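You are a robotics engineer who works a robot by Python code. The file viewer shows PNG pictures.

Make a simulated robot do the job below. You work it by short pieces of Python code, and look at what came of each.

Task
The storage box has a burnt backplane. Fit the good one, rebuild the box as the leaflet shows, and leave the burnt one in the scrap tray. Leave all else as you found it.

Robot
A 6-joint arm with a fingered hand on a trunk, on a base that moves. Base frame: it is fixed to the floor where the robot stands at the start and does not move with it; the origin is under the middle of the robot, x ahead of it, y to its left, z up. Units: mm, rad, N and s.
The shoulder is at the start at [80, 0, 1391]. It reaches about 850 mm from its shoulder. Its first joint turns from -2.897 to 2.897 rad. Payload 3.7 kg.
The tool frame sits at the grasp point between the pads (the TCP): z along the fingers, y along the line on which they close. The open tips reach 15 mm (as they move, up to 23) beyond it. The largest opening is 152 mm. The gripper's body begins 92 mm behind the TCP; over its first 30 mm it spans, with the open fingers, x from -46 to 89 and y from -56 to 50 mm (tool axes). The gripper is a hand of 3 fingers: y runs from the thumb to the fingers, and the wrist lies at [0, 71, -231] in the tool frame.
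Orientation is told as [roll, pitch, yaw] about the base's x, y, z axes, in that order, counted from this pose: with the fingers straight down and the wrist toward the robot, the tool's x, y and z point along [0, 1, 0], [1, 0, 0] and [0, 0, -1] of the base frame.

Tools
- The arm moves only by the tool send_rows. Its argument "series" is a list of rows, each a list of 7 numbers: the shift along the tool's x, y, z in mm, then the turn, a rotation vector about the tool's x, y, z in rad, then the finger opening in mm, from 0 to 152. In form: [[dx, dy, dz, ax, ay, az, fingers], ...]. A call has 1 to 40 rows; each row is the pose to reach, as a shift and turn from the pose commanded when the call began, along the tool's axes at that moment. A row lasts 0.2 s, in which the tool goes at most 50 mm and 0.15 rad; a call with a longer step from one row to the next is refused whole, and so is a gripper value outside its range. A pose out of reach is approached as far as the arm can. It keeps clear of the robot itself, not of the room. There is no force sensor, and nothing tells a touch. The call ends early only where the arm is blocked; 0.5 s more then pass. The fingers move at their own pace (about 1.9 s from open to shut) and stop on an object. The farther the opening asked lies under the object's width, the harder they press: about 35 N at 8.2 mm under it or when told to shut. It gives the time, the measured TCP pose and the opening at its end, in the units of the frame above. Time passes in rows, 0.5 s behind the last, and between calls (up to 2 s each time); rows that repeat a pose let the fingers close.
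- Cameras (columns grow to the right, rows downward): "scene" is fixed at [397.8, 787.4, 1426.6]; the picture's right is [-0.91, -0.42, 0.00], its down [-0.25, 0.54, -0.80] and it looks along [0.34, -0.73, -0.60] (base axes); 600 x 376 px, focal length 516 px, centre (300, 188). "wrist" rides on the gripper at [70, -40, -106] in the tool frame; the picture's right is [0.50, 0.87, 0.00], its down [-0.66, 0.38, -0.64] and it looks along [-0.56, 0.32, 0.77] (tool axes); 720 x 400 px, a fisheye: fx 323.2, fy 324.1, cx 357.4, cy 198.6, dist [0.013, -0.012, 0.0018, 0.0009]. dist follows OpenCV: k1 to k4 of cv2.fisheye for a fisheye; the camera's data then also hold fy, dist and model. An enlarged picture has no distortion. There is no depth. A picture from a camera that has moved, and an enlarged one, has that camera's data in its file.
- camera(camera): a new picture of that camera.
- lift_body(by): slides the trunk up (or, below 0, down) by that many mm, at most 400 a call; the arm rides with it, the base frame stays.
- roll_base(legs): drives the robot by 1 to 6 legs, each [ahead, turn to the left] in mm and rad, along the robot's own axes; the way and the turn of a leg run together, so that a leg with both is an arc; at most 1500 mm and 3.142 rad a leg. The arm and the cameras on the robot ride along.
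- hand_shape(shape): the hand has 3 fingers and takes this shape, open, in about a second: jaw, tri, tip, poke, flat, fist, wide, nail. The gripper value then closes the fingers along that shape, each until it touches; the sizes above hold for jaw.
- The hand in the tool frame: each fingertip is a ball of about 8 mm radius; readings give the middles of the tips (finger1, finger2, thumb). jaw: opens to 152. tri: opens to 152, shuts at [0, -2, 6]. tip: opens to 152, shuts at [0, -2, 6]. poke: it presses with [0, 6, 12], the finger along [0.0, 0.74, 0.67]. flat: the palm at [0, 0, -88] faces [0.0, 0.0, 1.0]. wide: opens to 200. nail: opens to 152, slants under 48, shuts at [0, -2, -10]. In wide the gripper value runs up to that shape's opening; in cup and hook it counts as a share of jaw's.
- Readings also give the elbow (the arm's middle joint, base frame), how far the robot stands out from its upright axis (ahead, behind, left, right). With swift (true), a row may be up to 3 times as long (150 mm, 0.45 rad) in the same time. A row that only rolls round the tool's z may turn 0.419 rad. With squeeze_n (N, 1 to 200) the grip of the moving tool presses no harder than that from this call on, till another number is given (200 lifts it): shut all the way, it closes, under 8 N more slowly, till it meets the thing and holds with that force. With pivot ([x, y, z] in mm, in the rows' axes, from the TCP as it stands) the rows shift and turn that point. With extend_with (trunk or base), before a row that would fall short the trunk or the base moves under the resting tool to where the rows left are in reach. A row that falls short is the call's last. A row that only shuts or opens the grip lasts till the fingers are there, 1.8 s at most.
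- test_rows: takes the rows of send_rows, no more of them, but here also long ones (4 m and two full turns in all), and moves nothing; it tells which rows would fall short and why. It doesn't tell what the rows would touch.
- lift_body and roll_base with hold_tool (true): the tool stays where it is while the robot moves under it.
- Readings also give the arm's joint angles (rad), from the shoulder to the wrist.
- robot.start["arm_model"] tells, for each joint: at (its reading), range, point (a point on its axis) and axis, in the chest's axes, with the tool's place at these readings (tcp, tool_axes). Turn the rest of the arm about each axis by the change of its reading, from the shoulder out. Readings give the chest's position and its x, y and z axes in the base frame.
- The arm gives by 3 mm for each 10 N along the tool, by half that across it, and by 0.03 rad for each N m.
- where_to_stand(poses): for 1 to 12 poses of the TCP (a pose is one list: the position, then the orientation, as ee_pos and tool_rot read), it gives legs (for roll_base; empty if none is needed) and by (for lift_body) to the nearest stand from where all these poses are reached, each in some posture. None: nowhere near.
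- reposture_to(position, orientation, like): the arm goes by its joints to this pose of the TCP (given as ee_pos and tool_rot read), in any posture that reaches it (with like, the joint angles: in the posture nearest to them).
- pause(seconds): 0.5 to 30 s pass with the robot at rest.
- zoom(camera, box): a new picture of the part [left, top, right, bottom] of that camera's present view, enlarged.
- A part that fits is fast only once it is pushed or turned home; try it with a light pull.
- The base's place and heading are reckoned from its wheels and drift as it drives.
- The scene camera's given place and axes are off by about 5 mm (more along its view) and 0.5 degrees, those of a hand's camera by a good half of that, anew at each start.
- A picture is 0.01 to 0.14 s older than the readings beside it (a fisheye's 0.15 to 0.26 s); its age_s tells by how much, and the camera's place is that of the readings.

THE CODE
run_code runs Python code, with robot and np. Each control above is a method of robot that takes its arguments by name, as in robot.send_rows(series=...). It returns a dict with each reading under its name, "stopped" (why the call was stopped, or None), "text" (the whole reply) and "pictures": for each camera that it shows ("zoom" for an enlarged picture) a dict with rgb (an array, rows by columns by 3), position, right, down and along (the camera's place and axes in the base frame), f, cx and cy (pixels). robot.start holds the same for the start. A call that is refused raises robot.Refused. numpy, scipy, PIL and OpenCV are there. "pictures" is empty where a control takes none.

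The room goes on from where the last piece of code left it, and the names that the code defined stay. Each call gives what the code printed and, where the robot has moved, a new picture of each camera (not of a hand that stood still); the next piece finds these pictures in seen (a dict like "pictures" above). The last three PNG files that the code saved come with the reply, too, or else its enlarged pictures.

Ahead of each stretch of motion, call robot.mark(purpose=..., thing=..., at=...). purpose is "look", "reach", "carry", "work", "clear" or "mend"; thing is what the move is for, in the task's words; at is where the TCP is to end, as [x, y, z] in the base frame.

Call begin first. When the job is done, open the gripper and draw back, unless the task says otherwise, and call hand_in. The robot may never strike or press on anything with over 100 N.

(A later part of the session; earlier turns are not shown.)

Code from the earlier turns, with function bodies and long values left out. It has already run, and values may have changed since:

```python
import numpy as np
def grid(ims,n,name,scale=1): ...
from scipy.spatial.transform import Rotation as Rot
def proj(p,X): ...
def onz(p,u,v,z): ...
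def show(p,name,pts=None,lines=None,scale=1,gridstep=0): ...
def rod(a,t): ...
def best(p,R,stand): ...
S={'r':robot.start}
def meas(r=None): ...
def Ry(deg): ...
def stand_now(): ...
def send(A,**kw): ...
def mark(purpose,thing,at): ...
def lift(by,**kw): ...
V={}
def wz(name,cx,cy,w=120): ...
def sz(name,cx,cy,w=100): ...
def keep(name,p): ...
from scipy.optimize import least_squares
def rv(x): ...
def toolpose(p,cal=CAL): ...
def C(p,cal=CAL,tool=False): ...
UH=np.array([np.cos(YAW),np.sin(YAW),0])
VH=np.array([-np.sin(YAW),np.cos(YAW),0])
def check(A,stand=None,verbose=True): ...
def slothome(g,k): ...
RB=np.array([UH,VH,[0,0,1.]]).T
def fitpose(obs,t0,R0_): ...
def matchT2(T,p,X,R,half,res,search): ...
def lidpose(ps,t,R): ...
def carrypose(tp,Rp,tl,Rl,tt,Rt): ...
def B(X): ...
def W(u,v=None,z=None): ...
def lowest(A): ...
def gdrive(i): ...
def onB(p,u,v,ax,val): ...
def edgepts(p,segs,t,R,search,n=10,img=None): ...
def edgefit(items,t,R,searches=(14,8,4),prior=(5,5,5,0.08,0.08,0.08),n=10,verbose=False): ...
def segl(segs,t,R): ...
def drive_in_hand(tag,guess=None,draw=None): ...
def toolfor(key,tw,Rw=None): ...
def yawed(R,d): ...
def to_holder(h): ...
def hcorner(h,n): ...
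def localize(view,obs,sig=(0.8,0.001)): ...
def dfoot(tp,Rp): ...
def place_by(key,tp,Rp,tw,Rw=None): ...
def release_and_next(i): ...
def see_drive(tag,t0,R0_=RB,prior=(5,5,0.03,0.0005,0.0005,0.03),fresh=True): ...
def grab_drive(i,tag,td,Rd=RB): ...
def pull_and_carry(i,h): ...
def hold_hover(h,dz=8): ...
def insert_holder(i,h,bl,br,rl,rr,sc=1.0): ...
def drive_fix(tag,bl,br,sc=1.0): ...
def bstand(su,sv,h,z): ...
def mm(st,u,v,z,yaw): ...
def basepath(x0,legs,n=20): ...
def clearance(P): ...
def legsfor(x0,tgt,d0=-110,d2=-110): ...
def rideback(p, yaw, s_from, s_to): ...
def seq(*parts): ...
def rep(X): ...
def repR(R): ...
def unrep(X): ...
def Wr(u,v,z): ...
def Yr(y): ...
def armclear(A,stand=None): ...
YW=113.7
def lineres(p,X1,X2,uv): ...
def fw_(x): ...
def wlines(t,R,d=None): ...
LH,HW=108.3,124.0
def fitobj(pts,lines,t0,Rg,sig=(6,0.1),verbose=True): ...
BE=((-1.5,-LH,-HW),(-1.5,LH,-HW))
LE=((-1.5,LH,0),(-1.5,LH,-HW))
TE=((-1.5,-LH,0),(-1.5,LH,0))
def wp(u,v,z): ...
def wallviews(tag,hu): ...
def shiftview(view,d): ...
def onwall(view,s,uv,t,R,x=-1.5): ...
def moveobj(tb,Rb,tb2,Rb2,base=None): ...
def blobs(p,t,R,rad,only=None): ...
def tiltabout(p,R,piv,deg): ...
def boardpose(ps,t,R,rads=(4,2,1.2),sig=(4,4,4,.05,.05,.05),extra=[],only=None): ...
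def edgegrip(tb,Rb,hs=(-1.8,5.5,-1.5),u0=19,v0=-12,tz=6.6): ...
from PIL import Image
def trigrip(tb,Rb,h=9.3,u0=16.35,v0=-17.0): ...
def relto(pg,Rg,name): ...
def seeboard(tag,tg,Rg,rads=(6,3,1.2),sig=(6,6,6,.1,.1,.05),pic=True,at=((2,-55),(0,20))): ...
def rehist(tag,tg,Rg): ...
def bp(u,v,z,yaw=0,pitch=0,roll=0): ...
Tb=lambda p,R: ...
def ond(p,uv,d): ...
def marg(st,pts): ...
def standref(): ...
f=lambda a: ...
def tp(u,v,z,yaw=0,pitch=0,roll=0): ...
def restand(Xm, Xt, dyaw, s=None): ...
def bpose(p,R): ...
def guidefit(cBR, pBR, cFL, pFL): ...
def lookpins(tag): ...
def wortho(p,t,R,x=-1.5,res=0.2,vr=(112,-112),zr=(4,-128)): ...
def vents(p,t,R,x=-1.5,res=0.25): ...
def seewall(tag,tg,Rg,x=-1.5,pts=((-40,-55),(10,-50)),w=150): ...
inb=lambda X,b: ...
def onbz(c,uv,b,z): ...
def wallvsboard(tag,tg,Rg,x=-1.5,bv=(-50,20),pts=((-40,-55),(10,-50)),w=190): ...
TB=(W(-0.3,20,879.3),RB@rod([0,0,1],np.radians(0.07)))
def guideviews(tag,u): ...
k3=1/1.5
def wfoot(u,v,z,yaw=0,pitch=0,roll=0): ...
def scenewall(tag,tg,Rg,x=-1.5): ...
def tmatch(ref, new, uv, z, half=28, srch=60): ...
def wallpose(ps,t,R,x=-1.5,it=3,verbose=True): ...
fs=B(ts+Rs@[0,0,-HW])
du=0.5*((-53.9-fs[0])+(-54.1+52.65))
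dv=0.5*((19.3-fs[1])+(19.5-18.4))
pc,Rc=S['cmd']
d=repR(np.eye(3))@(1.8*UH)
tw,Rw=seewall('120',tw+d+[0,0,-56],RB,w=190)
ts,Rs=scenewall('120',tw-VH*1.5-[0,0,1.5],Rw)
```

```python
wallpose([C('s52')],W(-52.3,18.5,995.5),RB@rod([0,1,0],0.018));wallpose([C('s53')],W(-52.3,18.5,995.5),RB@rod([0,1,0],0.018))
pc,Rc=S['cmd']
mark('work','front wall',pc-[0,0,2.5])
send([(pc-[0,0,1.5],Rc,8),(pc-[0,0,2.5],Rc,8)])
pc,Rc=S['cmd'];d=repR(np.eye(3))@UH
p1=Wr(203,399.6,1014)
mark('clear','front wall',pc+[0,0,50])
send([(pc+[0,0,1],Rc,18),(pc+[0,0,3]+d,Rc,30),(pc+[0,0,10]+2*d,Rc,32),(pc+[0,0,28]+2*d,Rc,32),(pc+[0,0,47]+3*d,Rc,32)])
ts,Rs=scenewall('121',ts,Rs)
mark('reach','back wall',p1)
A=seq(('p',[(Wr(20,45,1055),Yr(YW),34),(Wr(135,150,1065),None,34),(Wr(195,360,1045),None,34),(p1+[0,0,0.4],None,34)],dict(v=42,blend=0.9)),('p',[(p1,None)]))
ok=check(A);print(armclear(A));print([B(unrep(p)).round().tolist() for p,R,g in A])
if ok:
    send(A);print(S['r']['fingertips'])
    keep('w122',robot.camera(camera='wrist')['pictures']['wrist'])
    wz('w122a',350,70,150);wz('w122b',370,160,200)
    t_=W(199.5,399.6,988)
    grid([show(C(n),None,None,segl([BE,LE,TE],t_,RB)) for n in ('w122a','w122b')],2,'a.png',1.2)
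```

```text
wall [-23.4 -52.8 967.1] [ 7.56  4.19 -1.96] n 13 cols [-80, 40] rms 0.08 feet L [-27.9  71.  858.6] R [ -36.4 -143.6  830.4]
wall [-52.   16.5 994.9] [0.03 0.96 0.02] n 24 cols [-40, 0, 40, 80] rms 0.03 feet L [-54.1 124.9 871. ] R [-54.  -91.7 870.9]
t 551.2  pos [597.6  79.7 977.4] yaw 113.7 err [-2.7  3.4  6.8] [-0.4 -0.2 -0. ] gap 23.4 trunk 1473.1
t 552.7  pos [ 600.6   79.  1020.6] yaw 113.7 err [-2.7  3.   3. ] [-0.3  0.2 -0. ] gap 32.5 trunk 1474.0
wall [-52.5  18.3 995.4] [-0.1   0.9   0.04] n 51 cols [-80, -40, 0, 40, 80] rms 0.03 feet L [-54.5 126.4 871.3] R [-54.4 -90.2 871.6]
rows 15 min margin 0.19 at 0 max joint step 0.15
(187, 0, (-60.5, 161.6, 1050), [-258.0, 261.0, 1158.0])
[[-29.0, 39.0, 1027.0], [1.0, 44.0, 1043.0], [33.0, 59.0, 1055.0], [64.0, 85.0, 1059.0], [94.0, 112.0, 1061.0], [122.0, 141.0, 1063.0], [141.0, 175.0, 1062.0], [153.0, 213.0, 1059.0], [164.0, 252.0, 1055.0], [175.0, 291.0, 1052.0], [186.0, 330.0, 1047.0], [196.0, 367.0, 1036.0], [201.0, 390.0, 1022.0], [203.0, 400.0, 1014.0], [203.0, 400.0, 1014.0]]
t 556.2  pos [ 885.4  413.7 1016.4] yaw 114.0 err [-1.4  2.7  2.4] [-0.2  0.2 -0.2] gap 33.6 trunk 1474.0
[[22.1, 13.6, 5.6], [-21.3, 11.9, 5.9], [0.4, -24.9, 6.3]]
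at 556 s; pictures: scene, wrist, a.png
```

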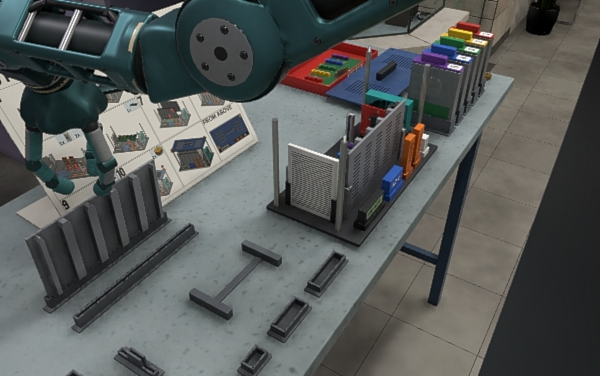

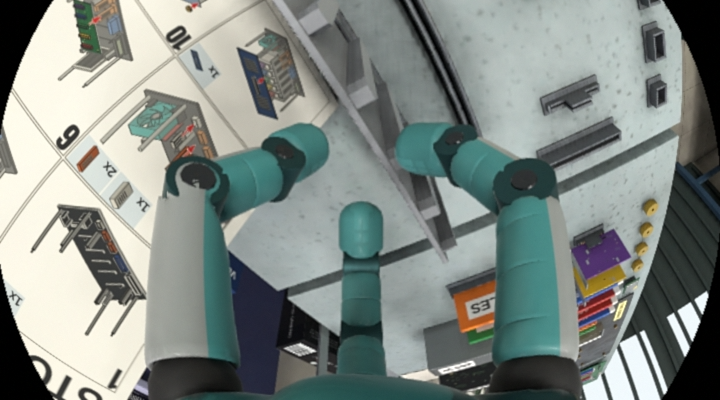

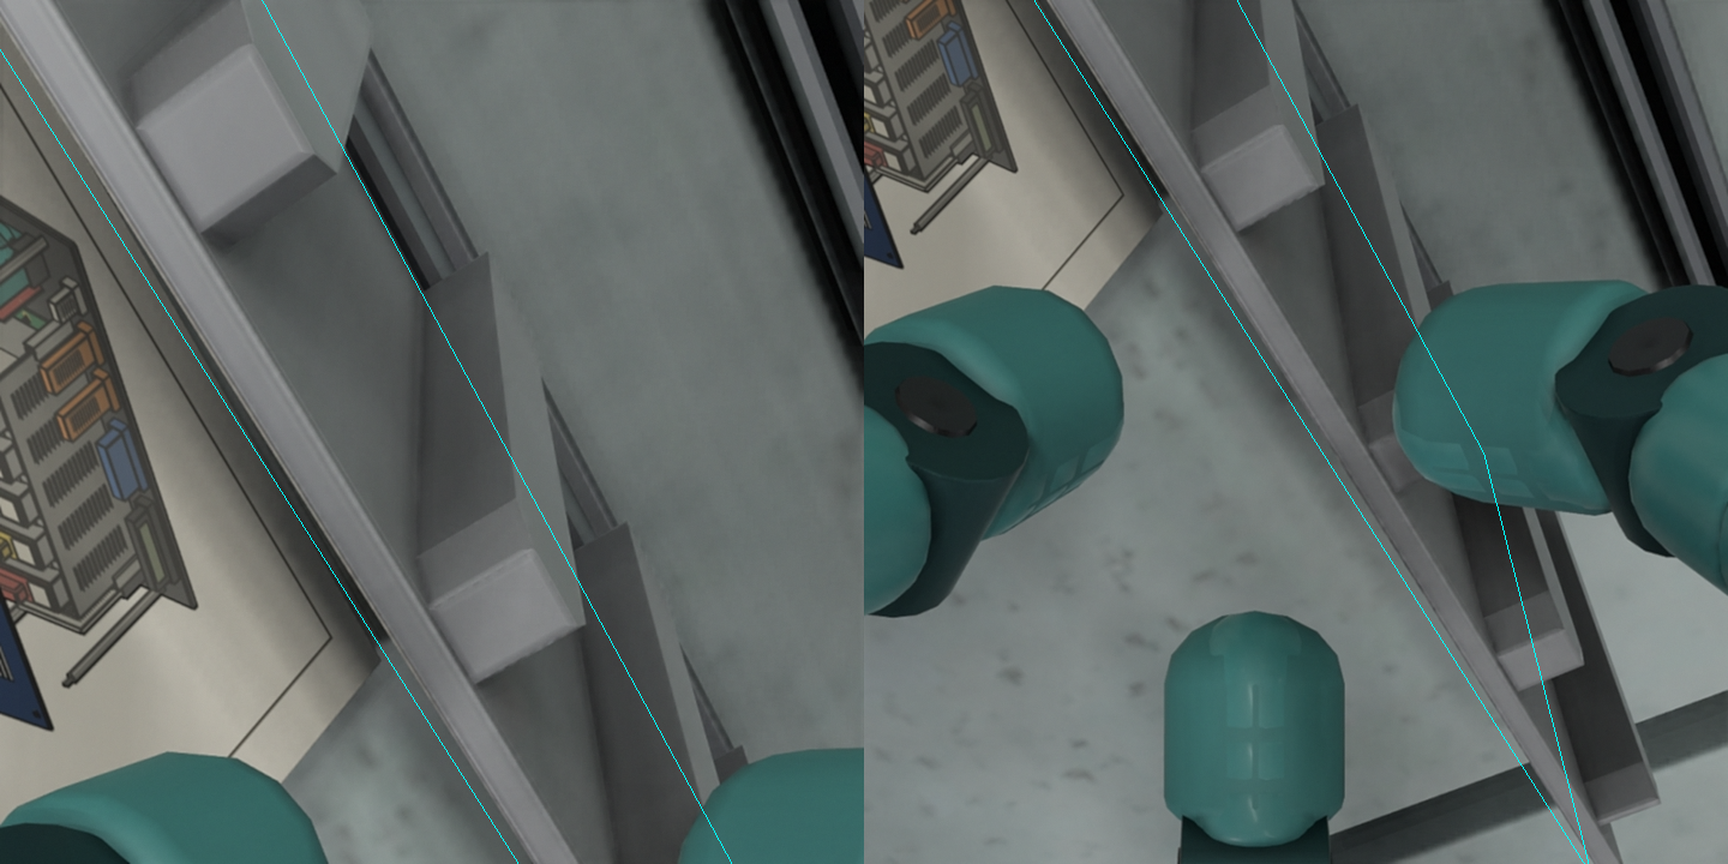

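```python
cs=C('s113')
sz('s122a',*proj(cs,W(192,410,975)),70);sz('s122b',*proj(cs,W(192,410,890)),70);sz('s122c',*proj(cs,W(192,490,925)),130);sz('s122d',*proj(cs,W(192,310,925)),130)
grid([V['s122'+n] for n in 'abcd'],2,'a.png',1.5)
wz('w122c',325,35,100)
Image.fromarray(np.hstack([V['w122c']['rgb'],V['w45']['rgb'],V['w46']['rgb']])).resize((1944,648)).save('b.png')
c=C('w122a');k4=1/1.2
print('top front edge',[B(onz(c,x*k4,y*k4,988.3))[:2].round(1).tolist() for x,y in [(137,128),(428,605),(575,862)]],'back edge',[B(onz(c,x*k4,y*k4,988.3))[:2].round(1).tolist() for x,y in [(0,18),(388,640),(530,862)]])
print('rib tops',[B(onz(c,x*k4,y*k4,988.3))[:2].round(1).tolist() for x,y in [(140,130),(247,43),(306,152),(203,234),(432,607),(530,548),(572,622),(478,682)]])
```

```text
top front edge [[192.7, 335.6], [192.6, 375.0], [193.4, 402.7]] back edge [[196.8, 325.9], [197.1, 375.9], [197.0, 400.6]]
rib tops [[192.6, 335.8], [183.1, 335.4], [183.2, 342.7], [192.6, 343.3], [192.4, 375.3], [183.0, 375.1], [182.9, 382.3], [192.4, 383.0]]
at 556 s; pictures: a.png, b.png
```

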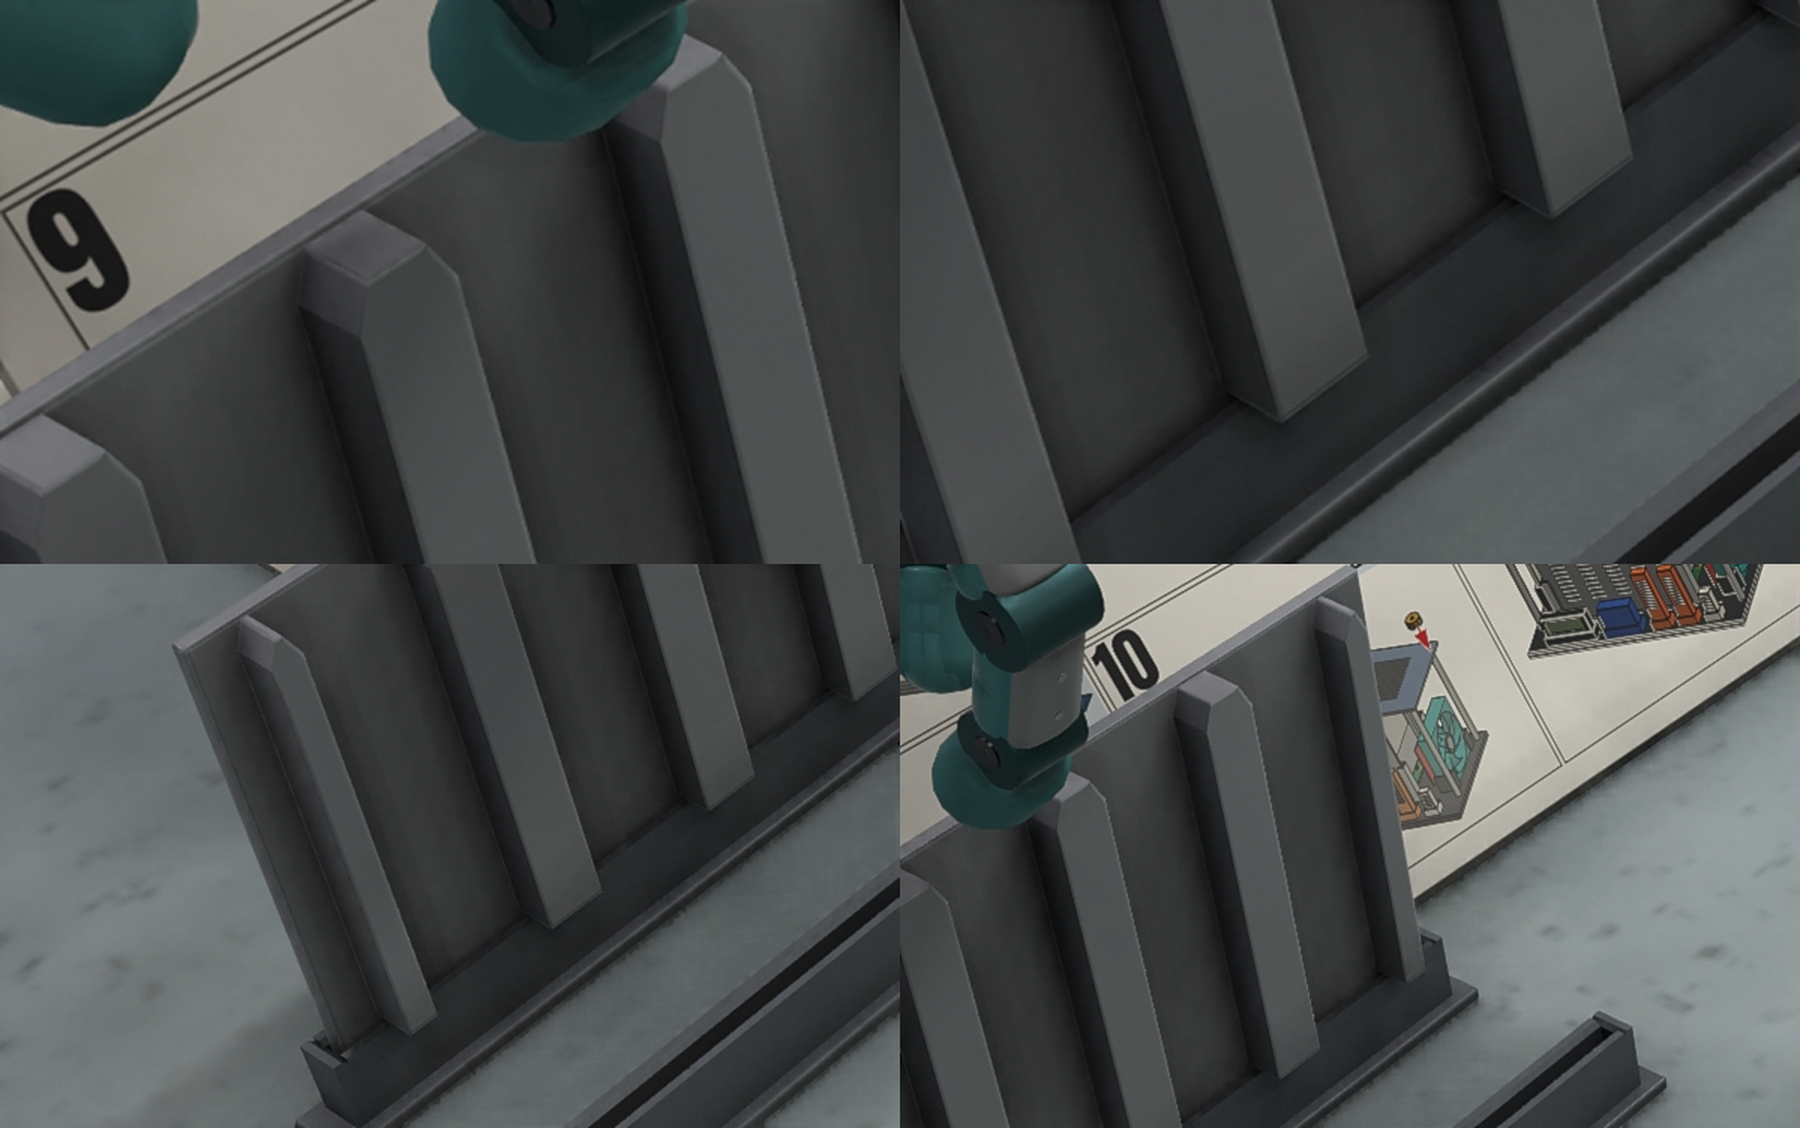

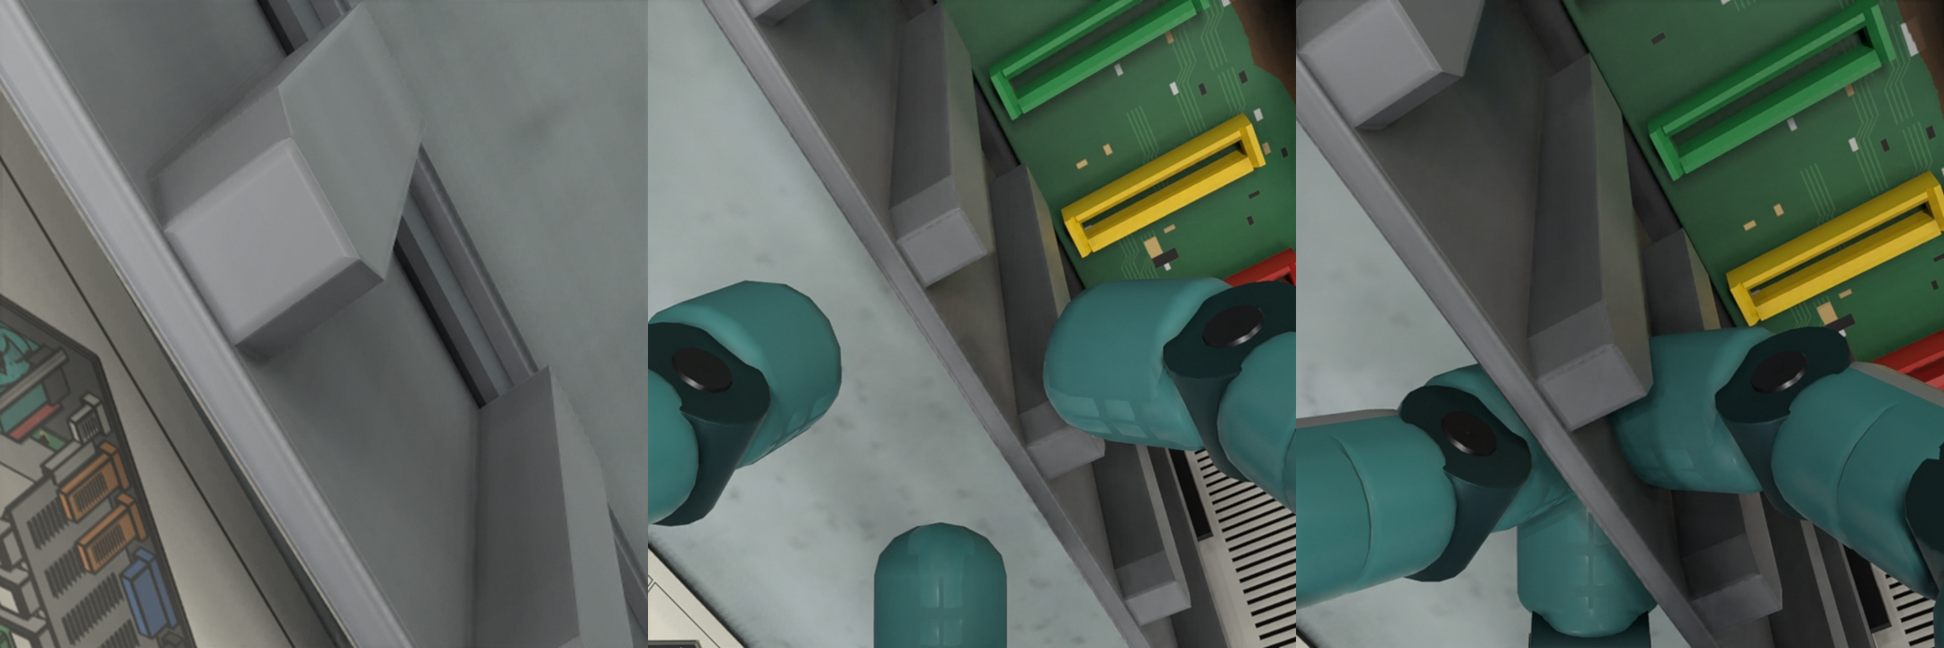

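```python
def rib(c,lev,side,m):
    xf,zt,wt,zs,ws,zb=m;s=1 if side=='L' else -1
    return np.array({'t':[xf,c+s*wt,zt],'s':[xf,c+s*ws,zs],'b':[xf,c+s*ws,zb],'w':[-1.5,c+s*wt,zt]}[lev])
PW=[('w122c',0.9,0,0,[(-60,'w','R',167,229),(-60,'t','R',289,139),(-60,'t','L',356,259),(-60,'w','L',237,346),(-60,'s','R',277,89),(-60,'s','L',383,277),(-60,'b','L',423,128),(-20,'b','R',549,366)]),
('w122a',1.2,0,0,[(-20,'t','R',530,548),(-20,'t','L',572,622),(-20,'s','R',514,497),(-20,'s','L',584,624),(-20,'b','R',488,253),(20,'b','R',627,523),(60,'b','R',742,747),(-20,'w','R',432,607),(-20,'w','L',478,682)]),
('w122b',1.2,864,0,[(60,'t','R',1562,626),(60,'s','R',1551,593)]),
('s122a',1.5,0,0,[(20,'t','L',369,284),(20,'t','R',427,245),(20,'s','L',361,338),(20,'s','R',458,276),(-20,'t','L',665,92),(-20,'t','R',722,53),(-20,'s','L',662,143),(-20,'s','R',750,85),(20,'w','R',364,211),(20,'w','L',307,250)]),
('s122b',1.5,900,0,[(20,'b','L',1281,421),(20,'b','R',1367,357),(-20,'b','L',1551,218),(-20,'b','R',1633,157)]),
('s122c',1.5,0,564,[(60,'b','L',552,930),(60,'b','R',601,890)]),
('s122d',1.5,900,564,[(-60,'t','L',1210,703),(-60,'t','R',1238,685),(-60,'b','L',1280,1079),(-60,'b','R',1319,1049)])]
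PC={v[0]:C(v[0]) for v in PW}
def f(x):
    t=W(195,399.3,988)+x[:3];R=rv(x[3:6])@RB;r=[]
    for v,s,ox,oy,L in PW:
        p=PC[v];tt=t+(x[12:15] if v[0]=='w' else 0);RR=(rv(x[15:18])@R if v[0]=='w' else R)
        for c,lev,sd,a,b in L:
            X=tt+RR@rib(c,lev,sd,x[6:12]);r+=list((proj(p,X)-np.array([a-ox,b-oy])/s)*((X-p['position'])@p['along'])/p['f']/0.25)
    return np.r_[r,(t[2]-988)/0.05,x[12:15]/1.5,x[15:18]/0.004]
s=least_squares(f,np.r_[0,0,0,0,-0.03,0,-11,-0.7,3.7,-7,6.3,-104,np.zeros(6)],loss='soft_l1');x=s.x
RM=x[6:12].copy();tsc=W(195,399.3,988)+x[:3];Rsc=rv(x[3:6])@RB;tw=tsc+x[12:15];Rw=rv(x[15:18])@Rsc
print('model',RM.round(2),'scene',B(tsc).round(1),np.degrees(Rot.from_matrix(RB.T@Rsc).as_rotvec()).round(2),'feet',B(tsc+Rsc@[0,0,-HW]).round(1),'wrist',B(tw).round(1),np.degrees(Rot.from_matrix(RB.T@Rw).as_rotvec()).round(2))
print((s.fun[:-7]*0.25).round(1))
# the same wall seated in the box, against the board
P45=[(-20,'t','R',956,207),(-20,'t','L',986,254),(-20,'s','R',949,175),(-20,'w','R',898,241),(-20,'w','L',925,287),(60,'t','R',1176,583),(60,'s','R',1168,558),(-20,'b','R',941,4),(20,'b','R',1027,165),(20,'w','L',1049,480),(60,'w','R',1122,603)]
a45=fitobj([('w45',0.9,(a-648,b),rib(c,l_,sd,RM)) for c,l_,sd,a,b in P45],[],W(53,19.3,996),RB)
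b45=boardpose([C('w45'),C('w45full')],W(-0.4,18.4,879.3),RB,rads=(5,2.5,1.2),sig=(3,3,2,.004,.004,.01))
for z in (0,-61,-HW): print(z,inb(a45[0]+a45[1]@[0,LH,z],b45).round(1),inb(a45[0]+a45[1]@[0,-LH,z],b45).round(1))
```

```text
model [ -11.13    0.32    3.83   -5.55    6.23 -103.24] scene [194.7 400.2 988. ] [ 0.04 -1.43  0.24] feet [197.8 400.3 864. ] wrist [194.1 399.4 987.1] [ 0.11 -1.38  0.19]
[-0.1 -0.1  0.  -0.1  0.1  0.  -0.  -0.2 -0.1  0.  -0.1  0.2  0.1 -0.2 -0.1  0.2  0.1 -0.   0.3  0.3  0.1  0.1  0.  -0.1 -0.1  0.1 -0.   0.   0.1
 -0.1 -0.1 -0.1 -0.1 -0.1  0.2  0.2 -0.4 -0.5 -0.1 -0.1 -0.  -0.1  0.   0.  -0.1 -0.   0.3 -0.3  0.   0.  -0.1 -0.  -0.1 -0.   0.1  0.1 -0.2 -0.
  0.   0.1  0.1 -0.1  0.  -0.  -0.2  0.  -0.  -0.2  0.2  0.3  0.1  0.3  0.   0.3 -0.2  0.   0.1 -0.1]
fit [ 52.   19.3 994.9] [0.34 0.03 0.02] res mm [ 0.3 -0.  -0.1  0.  -0.  -0.  -0.3  0.1 -0.1 -0.1  0.   0.3 -0.5 -0.7  0.3 -0.1 -0.2  0.2 -0.1  0.3  0.7  0.2]
board [ -0.6  18.7 877.6] [-0.05 -0.01 -0.19] n 13 rms mm 0.07
0 [ 52.2 109.  118.1] [  53.  -107.6  116.6]
-61 [ 52.2 109.4  57.1] [  53.  -107.2   55.6]
-124.0 [ 52.1 109.8  -5.9] [  52.9 -106.8   -7.4]
at 556 s; pictures: none, as the robot has not moved
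```

```python
pg=W(201.3,399.4,973.6);Rg=rod([0,0,1],np.radians(0.15))@Ry(YW)
p1,R1=relto(pg,Rg,'w122a');pc=S['cmd'][0]
print((p1-pc).round(1),[(z,best(p1,R1,stand_now()[:3]+(z,))[0] is not None and best(p1,R1,stand_now()[:3]+(z,))[0].round(2).tolist()) for z in (1474,1455,1440)])
mark('reach','back wall',p1)
q_,m_=best(p1,R1,stand_now())
if q_ is not None and q_[3]>0.5:
    A=seq(('p',[(np.r_[p1[:2],pc[2]-9],R1),(p1,R1)],dict(v=16,blend=0.4)))
else:
    send(seq(('p',[(p1+[0,0,32],R1)],dict(v=8))));lift(-32);p1=S['cmd'][0];A=[]
A+=[(p1,R1,24),(p1,R1,14),(p1,R1,5),(p1,R1,5),(p1+[0,0,0.2],R1,5)]
send(A,squeeze_n=22);print(S['r']['fingertips'])
def ribviews(tag,tg,Rg):
    c=C(keep('w'+tag,robot.camera(camera='wrist')['pictures']['wrist']))
    wz('w'+tag+'a',*proj(c,tg+Rg@np.array([-8,-45,-40])),140);wz('w'+tag+'b',*proj(c,tg+Rg@np.array([-8,10,-30])),190)
    grid([show(C('w'+tag+n),None,[tg+Rg@rib(c_,l_,sd,RM) for c_ in (-60,-20,20,60) for l_ in 'tsb' for sd in 'LR']) for n in 'ab'],2,'a.png',1.25)
ribviews('123',W(197.5,399.4,987.1),RB)
```

```text
[ -0.6  -3.2 -42.6] [(1474, [-1.32, 0.92, 0.0, 0.43, -0.71, -1.19, -1.67]), (1455, [-1.32, 0.86, 0.0, 0.62, -0.68, -1.3, -1.76]), (1440, [-1.32, 0.84, 0.0, 0.72, -0.67, -1.36, -1.81])]
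t 556.9  pos [ 885.1  411.2 1005.7] yaw 114.1 err [-1.1  3.5  2.3] [-0.2 -0.1 -0.2] gap 33.6 trunk 1474.0
t 557.9  pos [885.2 411.5 973.7] yaw 114.1 err [-1.   3.8  2.3] [-0.3 -0.3 -0.2] gap 33.6 trunk 1443.5
t 560.6  pos [884.9 411.7 975.2] yaw 114.1 err [-1.3  4.   3.6] [-0.3 -0.3 -0.2] gap 9.5 trunk 1443.5
[[10.0, 5.7, 4.8], [-6.3, 3.5, 3.7], [-0.5, -7.0, 2.6]]
at 561 s; pictures: scene, wrist, a.png
```

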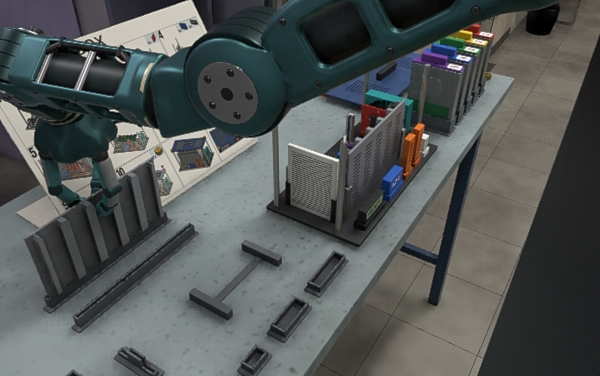

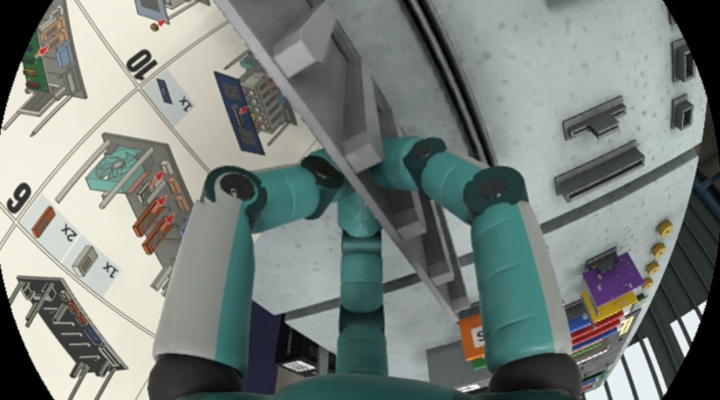

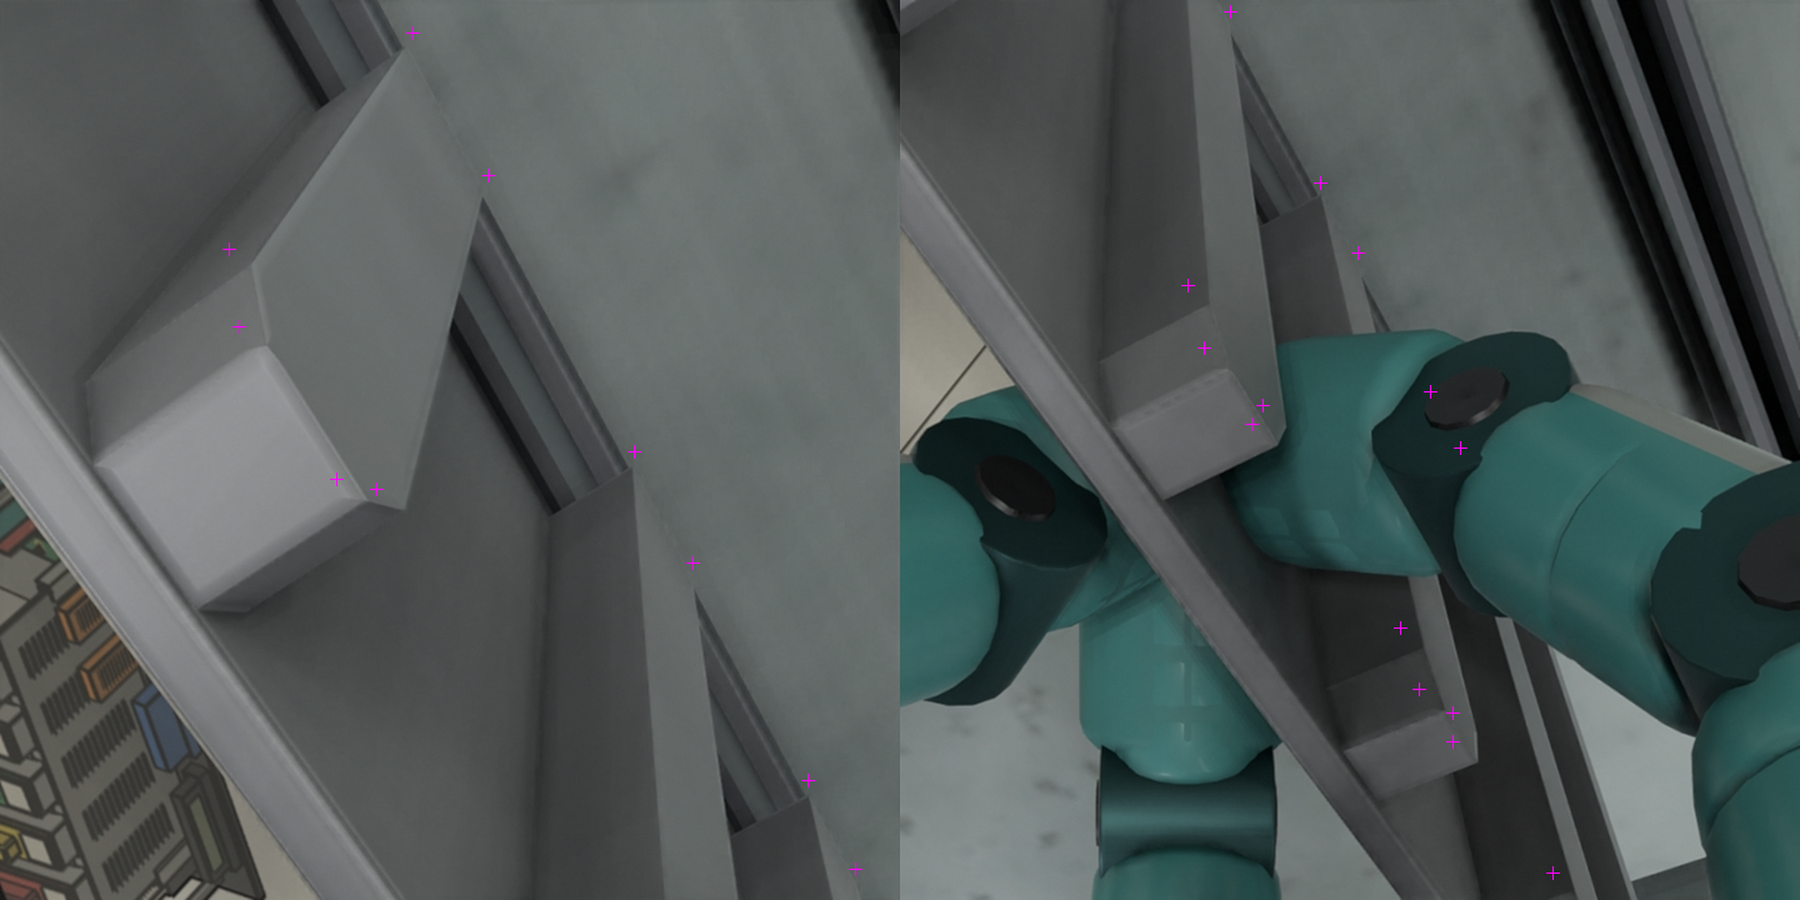

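```python
def ribfit(tag,Pa,Pb,tg,Rg):
    a_,b_=fitobj([('w'+tag+'a',1.25,(x,y),rib(c,l_,sd,RM)) for c,l_,sd,x,y in Pa]+[('w'+tag+'b',1.25,(x-900,y),rib(c,l_,sd,RM)) for c,l_,sd,x,y in Pb],[],tg,Rg)
    t,R=toolpose(V['w'+tag]);print('feet L',B(a_+b_@[0,LH,-HW]).round(1),'R',B(a_+b_@[0,-LH,-HW]).round(1),'tcp rel',(b_.T@(t-a_)).round(1),np.degrees(Rot.from_matrix(b_.T@R@Ry(YW).T@RB).as_rotvec()).round(2))
    return a_,b_
tw,Rw=ribfit('123',[(-60,'b','R',403,50),(-60,'b','L',484,198),(-60,'s','R',253,265),(-60,'t','R',268,345),(-60,'t','L',366,501),(-60,'s','L',404,509),(-60,'w','R',95,463),(-60,'w','L',200,608),(-20,'b','R',630,467),(20,'b','R',808,796)],
 [(-20,'s','R',1209,304),(-20,'t','R',1227,368),(-20,'t','L',1276,446),(-20,'w','R',1116,429),(-20,'w','L',1166,498),(20,'b','R',1321,195),(20,'s','R',1423,649),(20,'t','R',1446,710),(20,'t','L',1476,762),(20,'w','R',1346,749)],W(197.5,399.4,987.1),RB)
base0=(S['cmd'][0].copy(),S['cmd'][1].copy());tbb,Rbb=tw.copy(),Rw.copy()
pc,Rc=S['cmd']
w=[(pc+[0,0,30],Rc),bp(185,385,1065,0,-0.5,0),bp(150,310,1080,0,0,0),bp(128,130,1080,0,0,0),bp(112,28,1080,0,0,0),bp(53,19.5,1079,0,0,0),bp(53,19.5,1072,0,0,0)]
A=seq(('rows',[(pc+[0,0,z],Rc,5) for z in (3,10,20)]),('p',w,dict(v=30,w=0.05,blend=0.8)))
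A+=[(A[-1][0]+[0,0,-0.3],A[-1][1],5)]
ok=check(A);print(armclear(A))
for p,R,g in A:
    t_,R_=bpose(p,R);print([B(t_+R_@np.array([0,s_*LH,-HW])).round().tolist() for s_ in (1,-1)],end='; ')
mark('carry','back wall',A[-1][0]-[0,0,76])
if ok:
    send(A);tw,Rw=bpose(*meas());tw,Rw=bpose(*A[-1][:2]);ribviews('124',tw,Rw);guideviews('124',53)
```

```text
fit [196.  400.4 990. ] [-0.23 -1.21  0.24] res mm [ 0.2 -0.  -0.2 -0.5 -0.1  0.2 -0.1  0.1 -0.1  0.  -0.1  0.1  0.2 -0.   0.1 -0.1  0.1  0.2 -0.   0.2  0.   0.1  0.1  0.1  0.  -0.1 -0.  -0.2  0.1
 -0.  -0.1  0.2  0.1 -0.1 -0.1 -0.   0.1 -0.   0.   0. ]
feet L [198.1 508.2 865.6] R [199.1 291.6 866.4] tcp rel [  5.2  -0.2 -15.4] [ 0.16  0.83 -0.27]
rows 23 min margin 0.24 at 21 max joint step 0.13
(175, 22, (-60.5, 161.6, 1050), [-173.0, 216.0, 1188.0])
[[198.0, 508.0, 869.0], [199.0, 292.0, 869.0]]; [[198.0, 508.0, 876.0], [199.0, 292.0, 876.0]]; [[198.0, 508.0, 886.0], [199.0, 292.0, 886.0]]; [[197.0, 507.0, 898.0], [198.0, 290.0, 899.0]]; [[191.0, 500.0, 921.0], [192.0, 283.0, 921.0]]; [[182.0, 485.0, 939.0], [183.0, 268.0, 940.0]]; [[171.0, 462.0, 947.0], [171.0, 245.0, 947.0]]; [[159.0, 436.0, 952.0], [159.0, 220.0, 952.0]]; [[150.0, 410.0, 955.0], [150.0, 193.0, 955.0]]; [[146.0, 382.0, 956.0], [146.0, 165.0, 956.0]]; [[142.0, 353.0, 956.0], [142.0, 137.0, 956.0]]; [[139.0, 325.0, 956.0], [139.0, 108.0, 956.0]]; [[135.0, 297.0, 956.0], [135.0, 80.0, 956.0]]; [[132.0, 268.0, 956.0], [132.0, 52.0, 956.0]]; [[128.0, 240.0, 956.0], [128.0, 23.0, 956.0]]; [[124.0, 212.0, 956.0], [124.0, -5.0, 956.0]]; [[119.0, 183.0, 956.0], [119.0, -33.0, 956.0]]; [[114.0, 156.0, 956.0], [114.0, -61.0, 956.0]]; [[100.0, 137.0, 956.0], [100.0, -79.0, 956.0]]; [[75.0, 131.0, 955.0], [75.0, -86.0, 955.0]]; [[56.0, 128.0, 953.0], [56.0, -88.0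, 953.0]]; [[53.0, 128.0, 948.0], [53.0, -89.0, 948.0]]; [[53.0, 128.0, 948.0], [53.0, -89.0, 948.0]]; t 565.7  pos [ 702.9   47.7 1056.8] yaw 114.1 err [-1.7  4.2  3.7] [-0.4 -0.   0. ] gap 10.1 trunk 1443.5
at 566 s; pictures: scene, wrist, a.png, b.png
```

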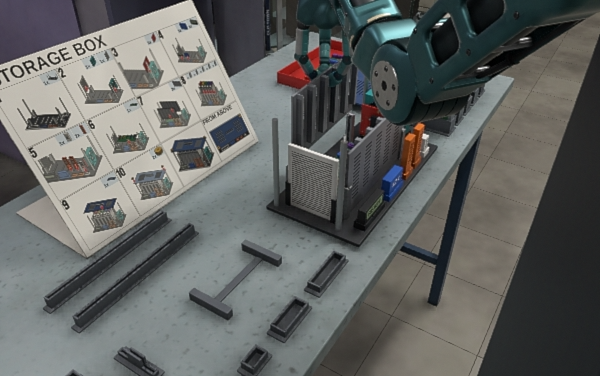

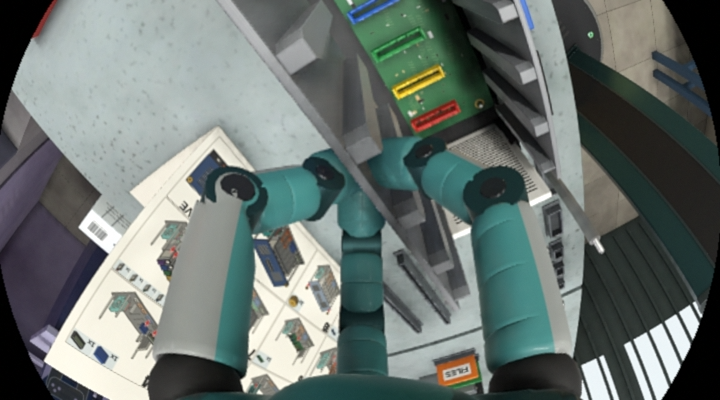

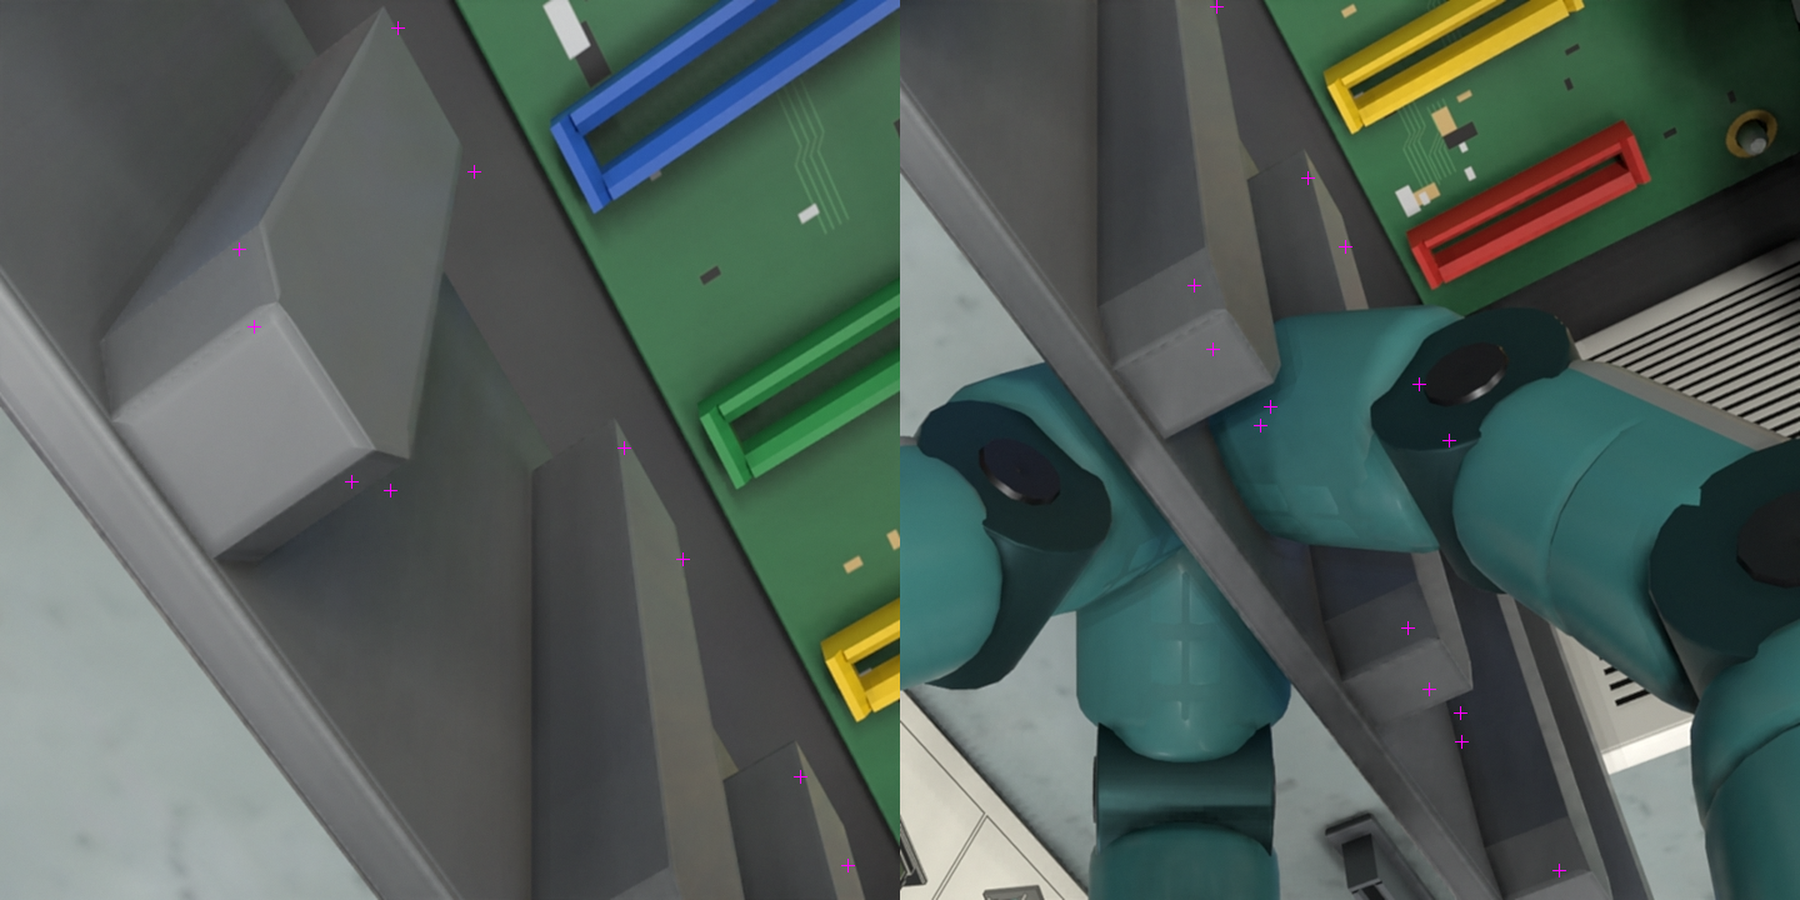

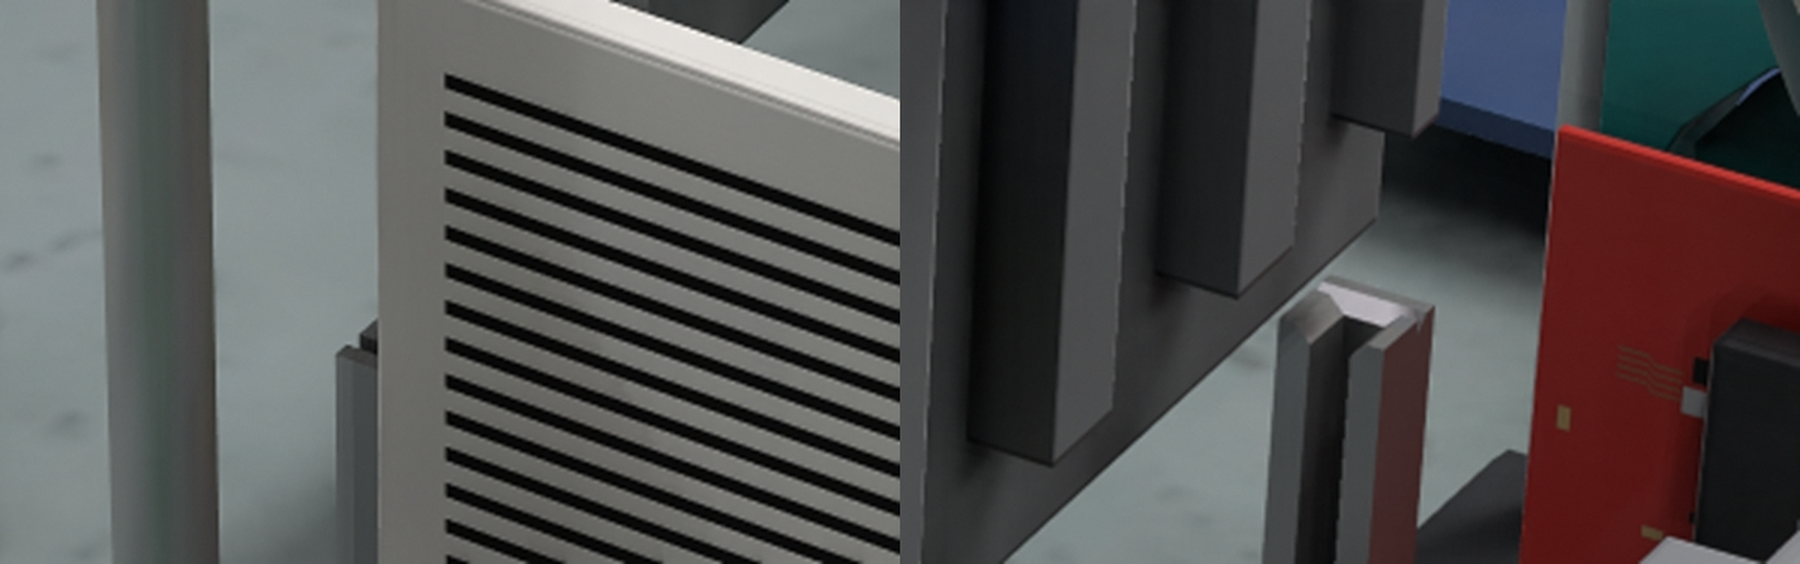

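```python
Pa=[(-60,'b','R',384,7),(-60,'b','L',461,145),(-60,'s','R',261,225),(-60,'t','R',277,302),(-60,'t','L',372,449),(-60,'s','L',410,458),(-60,'w','R',113,420),(-60,'w','L',214,558),(-20,'b','R',615,420),(-20,'b','L',675,528),(20,'b','R',796,741),(20,'b','L',847,830),(-20,'s','R',669,866)]
Pb=[(-20,'s','R',1206,246),(-20,'t','R',1225,309),(-20,'t','L',1272,386),(-20,'w','R',1117,368),(-20,'w','L',1166,438),(20,'b','R',1305,150),(20,'b','L',1342,218),(20,'s','R',1416,581),(20,'t','R',1438,639),(20,'t','L',1471,689),(20,'w','R',1346,678),(60,'s','R',1566,817)]
tw,Rw=ribfit('124',Pa,Pb,tw,Rw)
def boardhere(tag):
    c=C('w'+tag);ps=[]
    for n,v in zip('pq',(-15,55)):
        wz('w'+tag+n,*proj(c,TB[0]+TB[1]@np.array([5,v,0])),110);ps.append(C('w'+tag+n))
    return boardpose(ps,TB[0],TB[1],rads=(4,2,1.2),sig=(3,3,3,.004,.004,.005))
bb=boardhere('124')
print('feet in board frame',inb(tw+Rw@[0,LH,-HW],bb).round(1),inb(tw+Rw@[0,-LH,-HW],bb).round(1))
cR=C('s124R')
for z in (933.4,935): print('BR top',z,[B(onz(cR,(x-900)*k3,y*k3,z))[:2].round(1).tolist() for x,y in [(1331,276),(1435,308),(1280,321),(1384,350)]])
print('wall R corner',onB(cR,(1378-900)*k3,216*k3,1,-89.5).round(1))
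```

```text
fit [  51.4   19.7 1066.4] [-0.97 -0.6   1.02] res mm [ 0.1  0.1  0.2  0.3 -0.1  0.1 -0.1 -0.  -0.   0.  -0.2  0.   0.2 -0.2  0.2 -0.2  0.  -0.1  0.1 -0.  -0.1  0.  -0.4 -0.3 -0.1  0.1 -0.1  0.2 -0.
  0.   0.  -0.2 -0.  -0.   0.1 -0.1 -0.1 -0.1  0.  -0.1  0.1  0.   0.1  0.   0.   0.1 -0.2  0.2  0.2  0.1]
feet L [ 50.8 125.9 940.6] R [ 54.6 -90.6 944.3] tcp rel [ 5.5 -0.4 -9.9] [ 1.08  1.62 -0.99]
board [ -0.2  19.1 879.1] [ 0.01 -0.01  0.13] n 33 rms mm 0.07
feet in board frame [ 51.2 106.7  61.4] [  54.5 -109.9   65.2]
BR top 933.4 [[60.9, -96.2], [47.8, -96.0], [60.7, -84.0], [48.0, -84.5]]
BR top 935 [[59.5, -93.6], [46.5, -93.3], [59.4, -81.4], [46.8, -81.8]]
wall R corner [ 52.4 -89.5 946.3]
at 566 s; pictures: 952_zoom.png, 953_zoom.png
```

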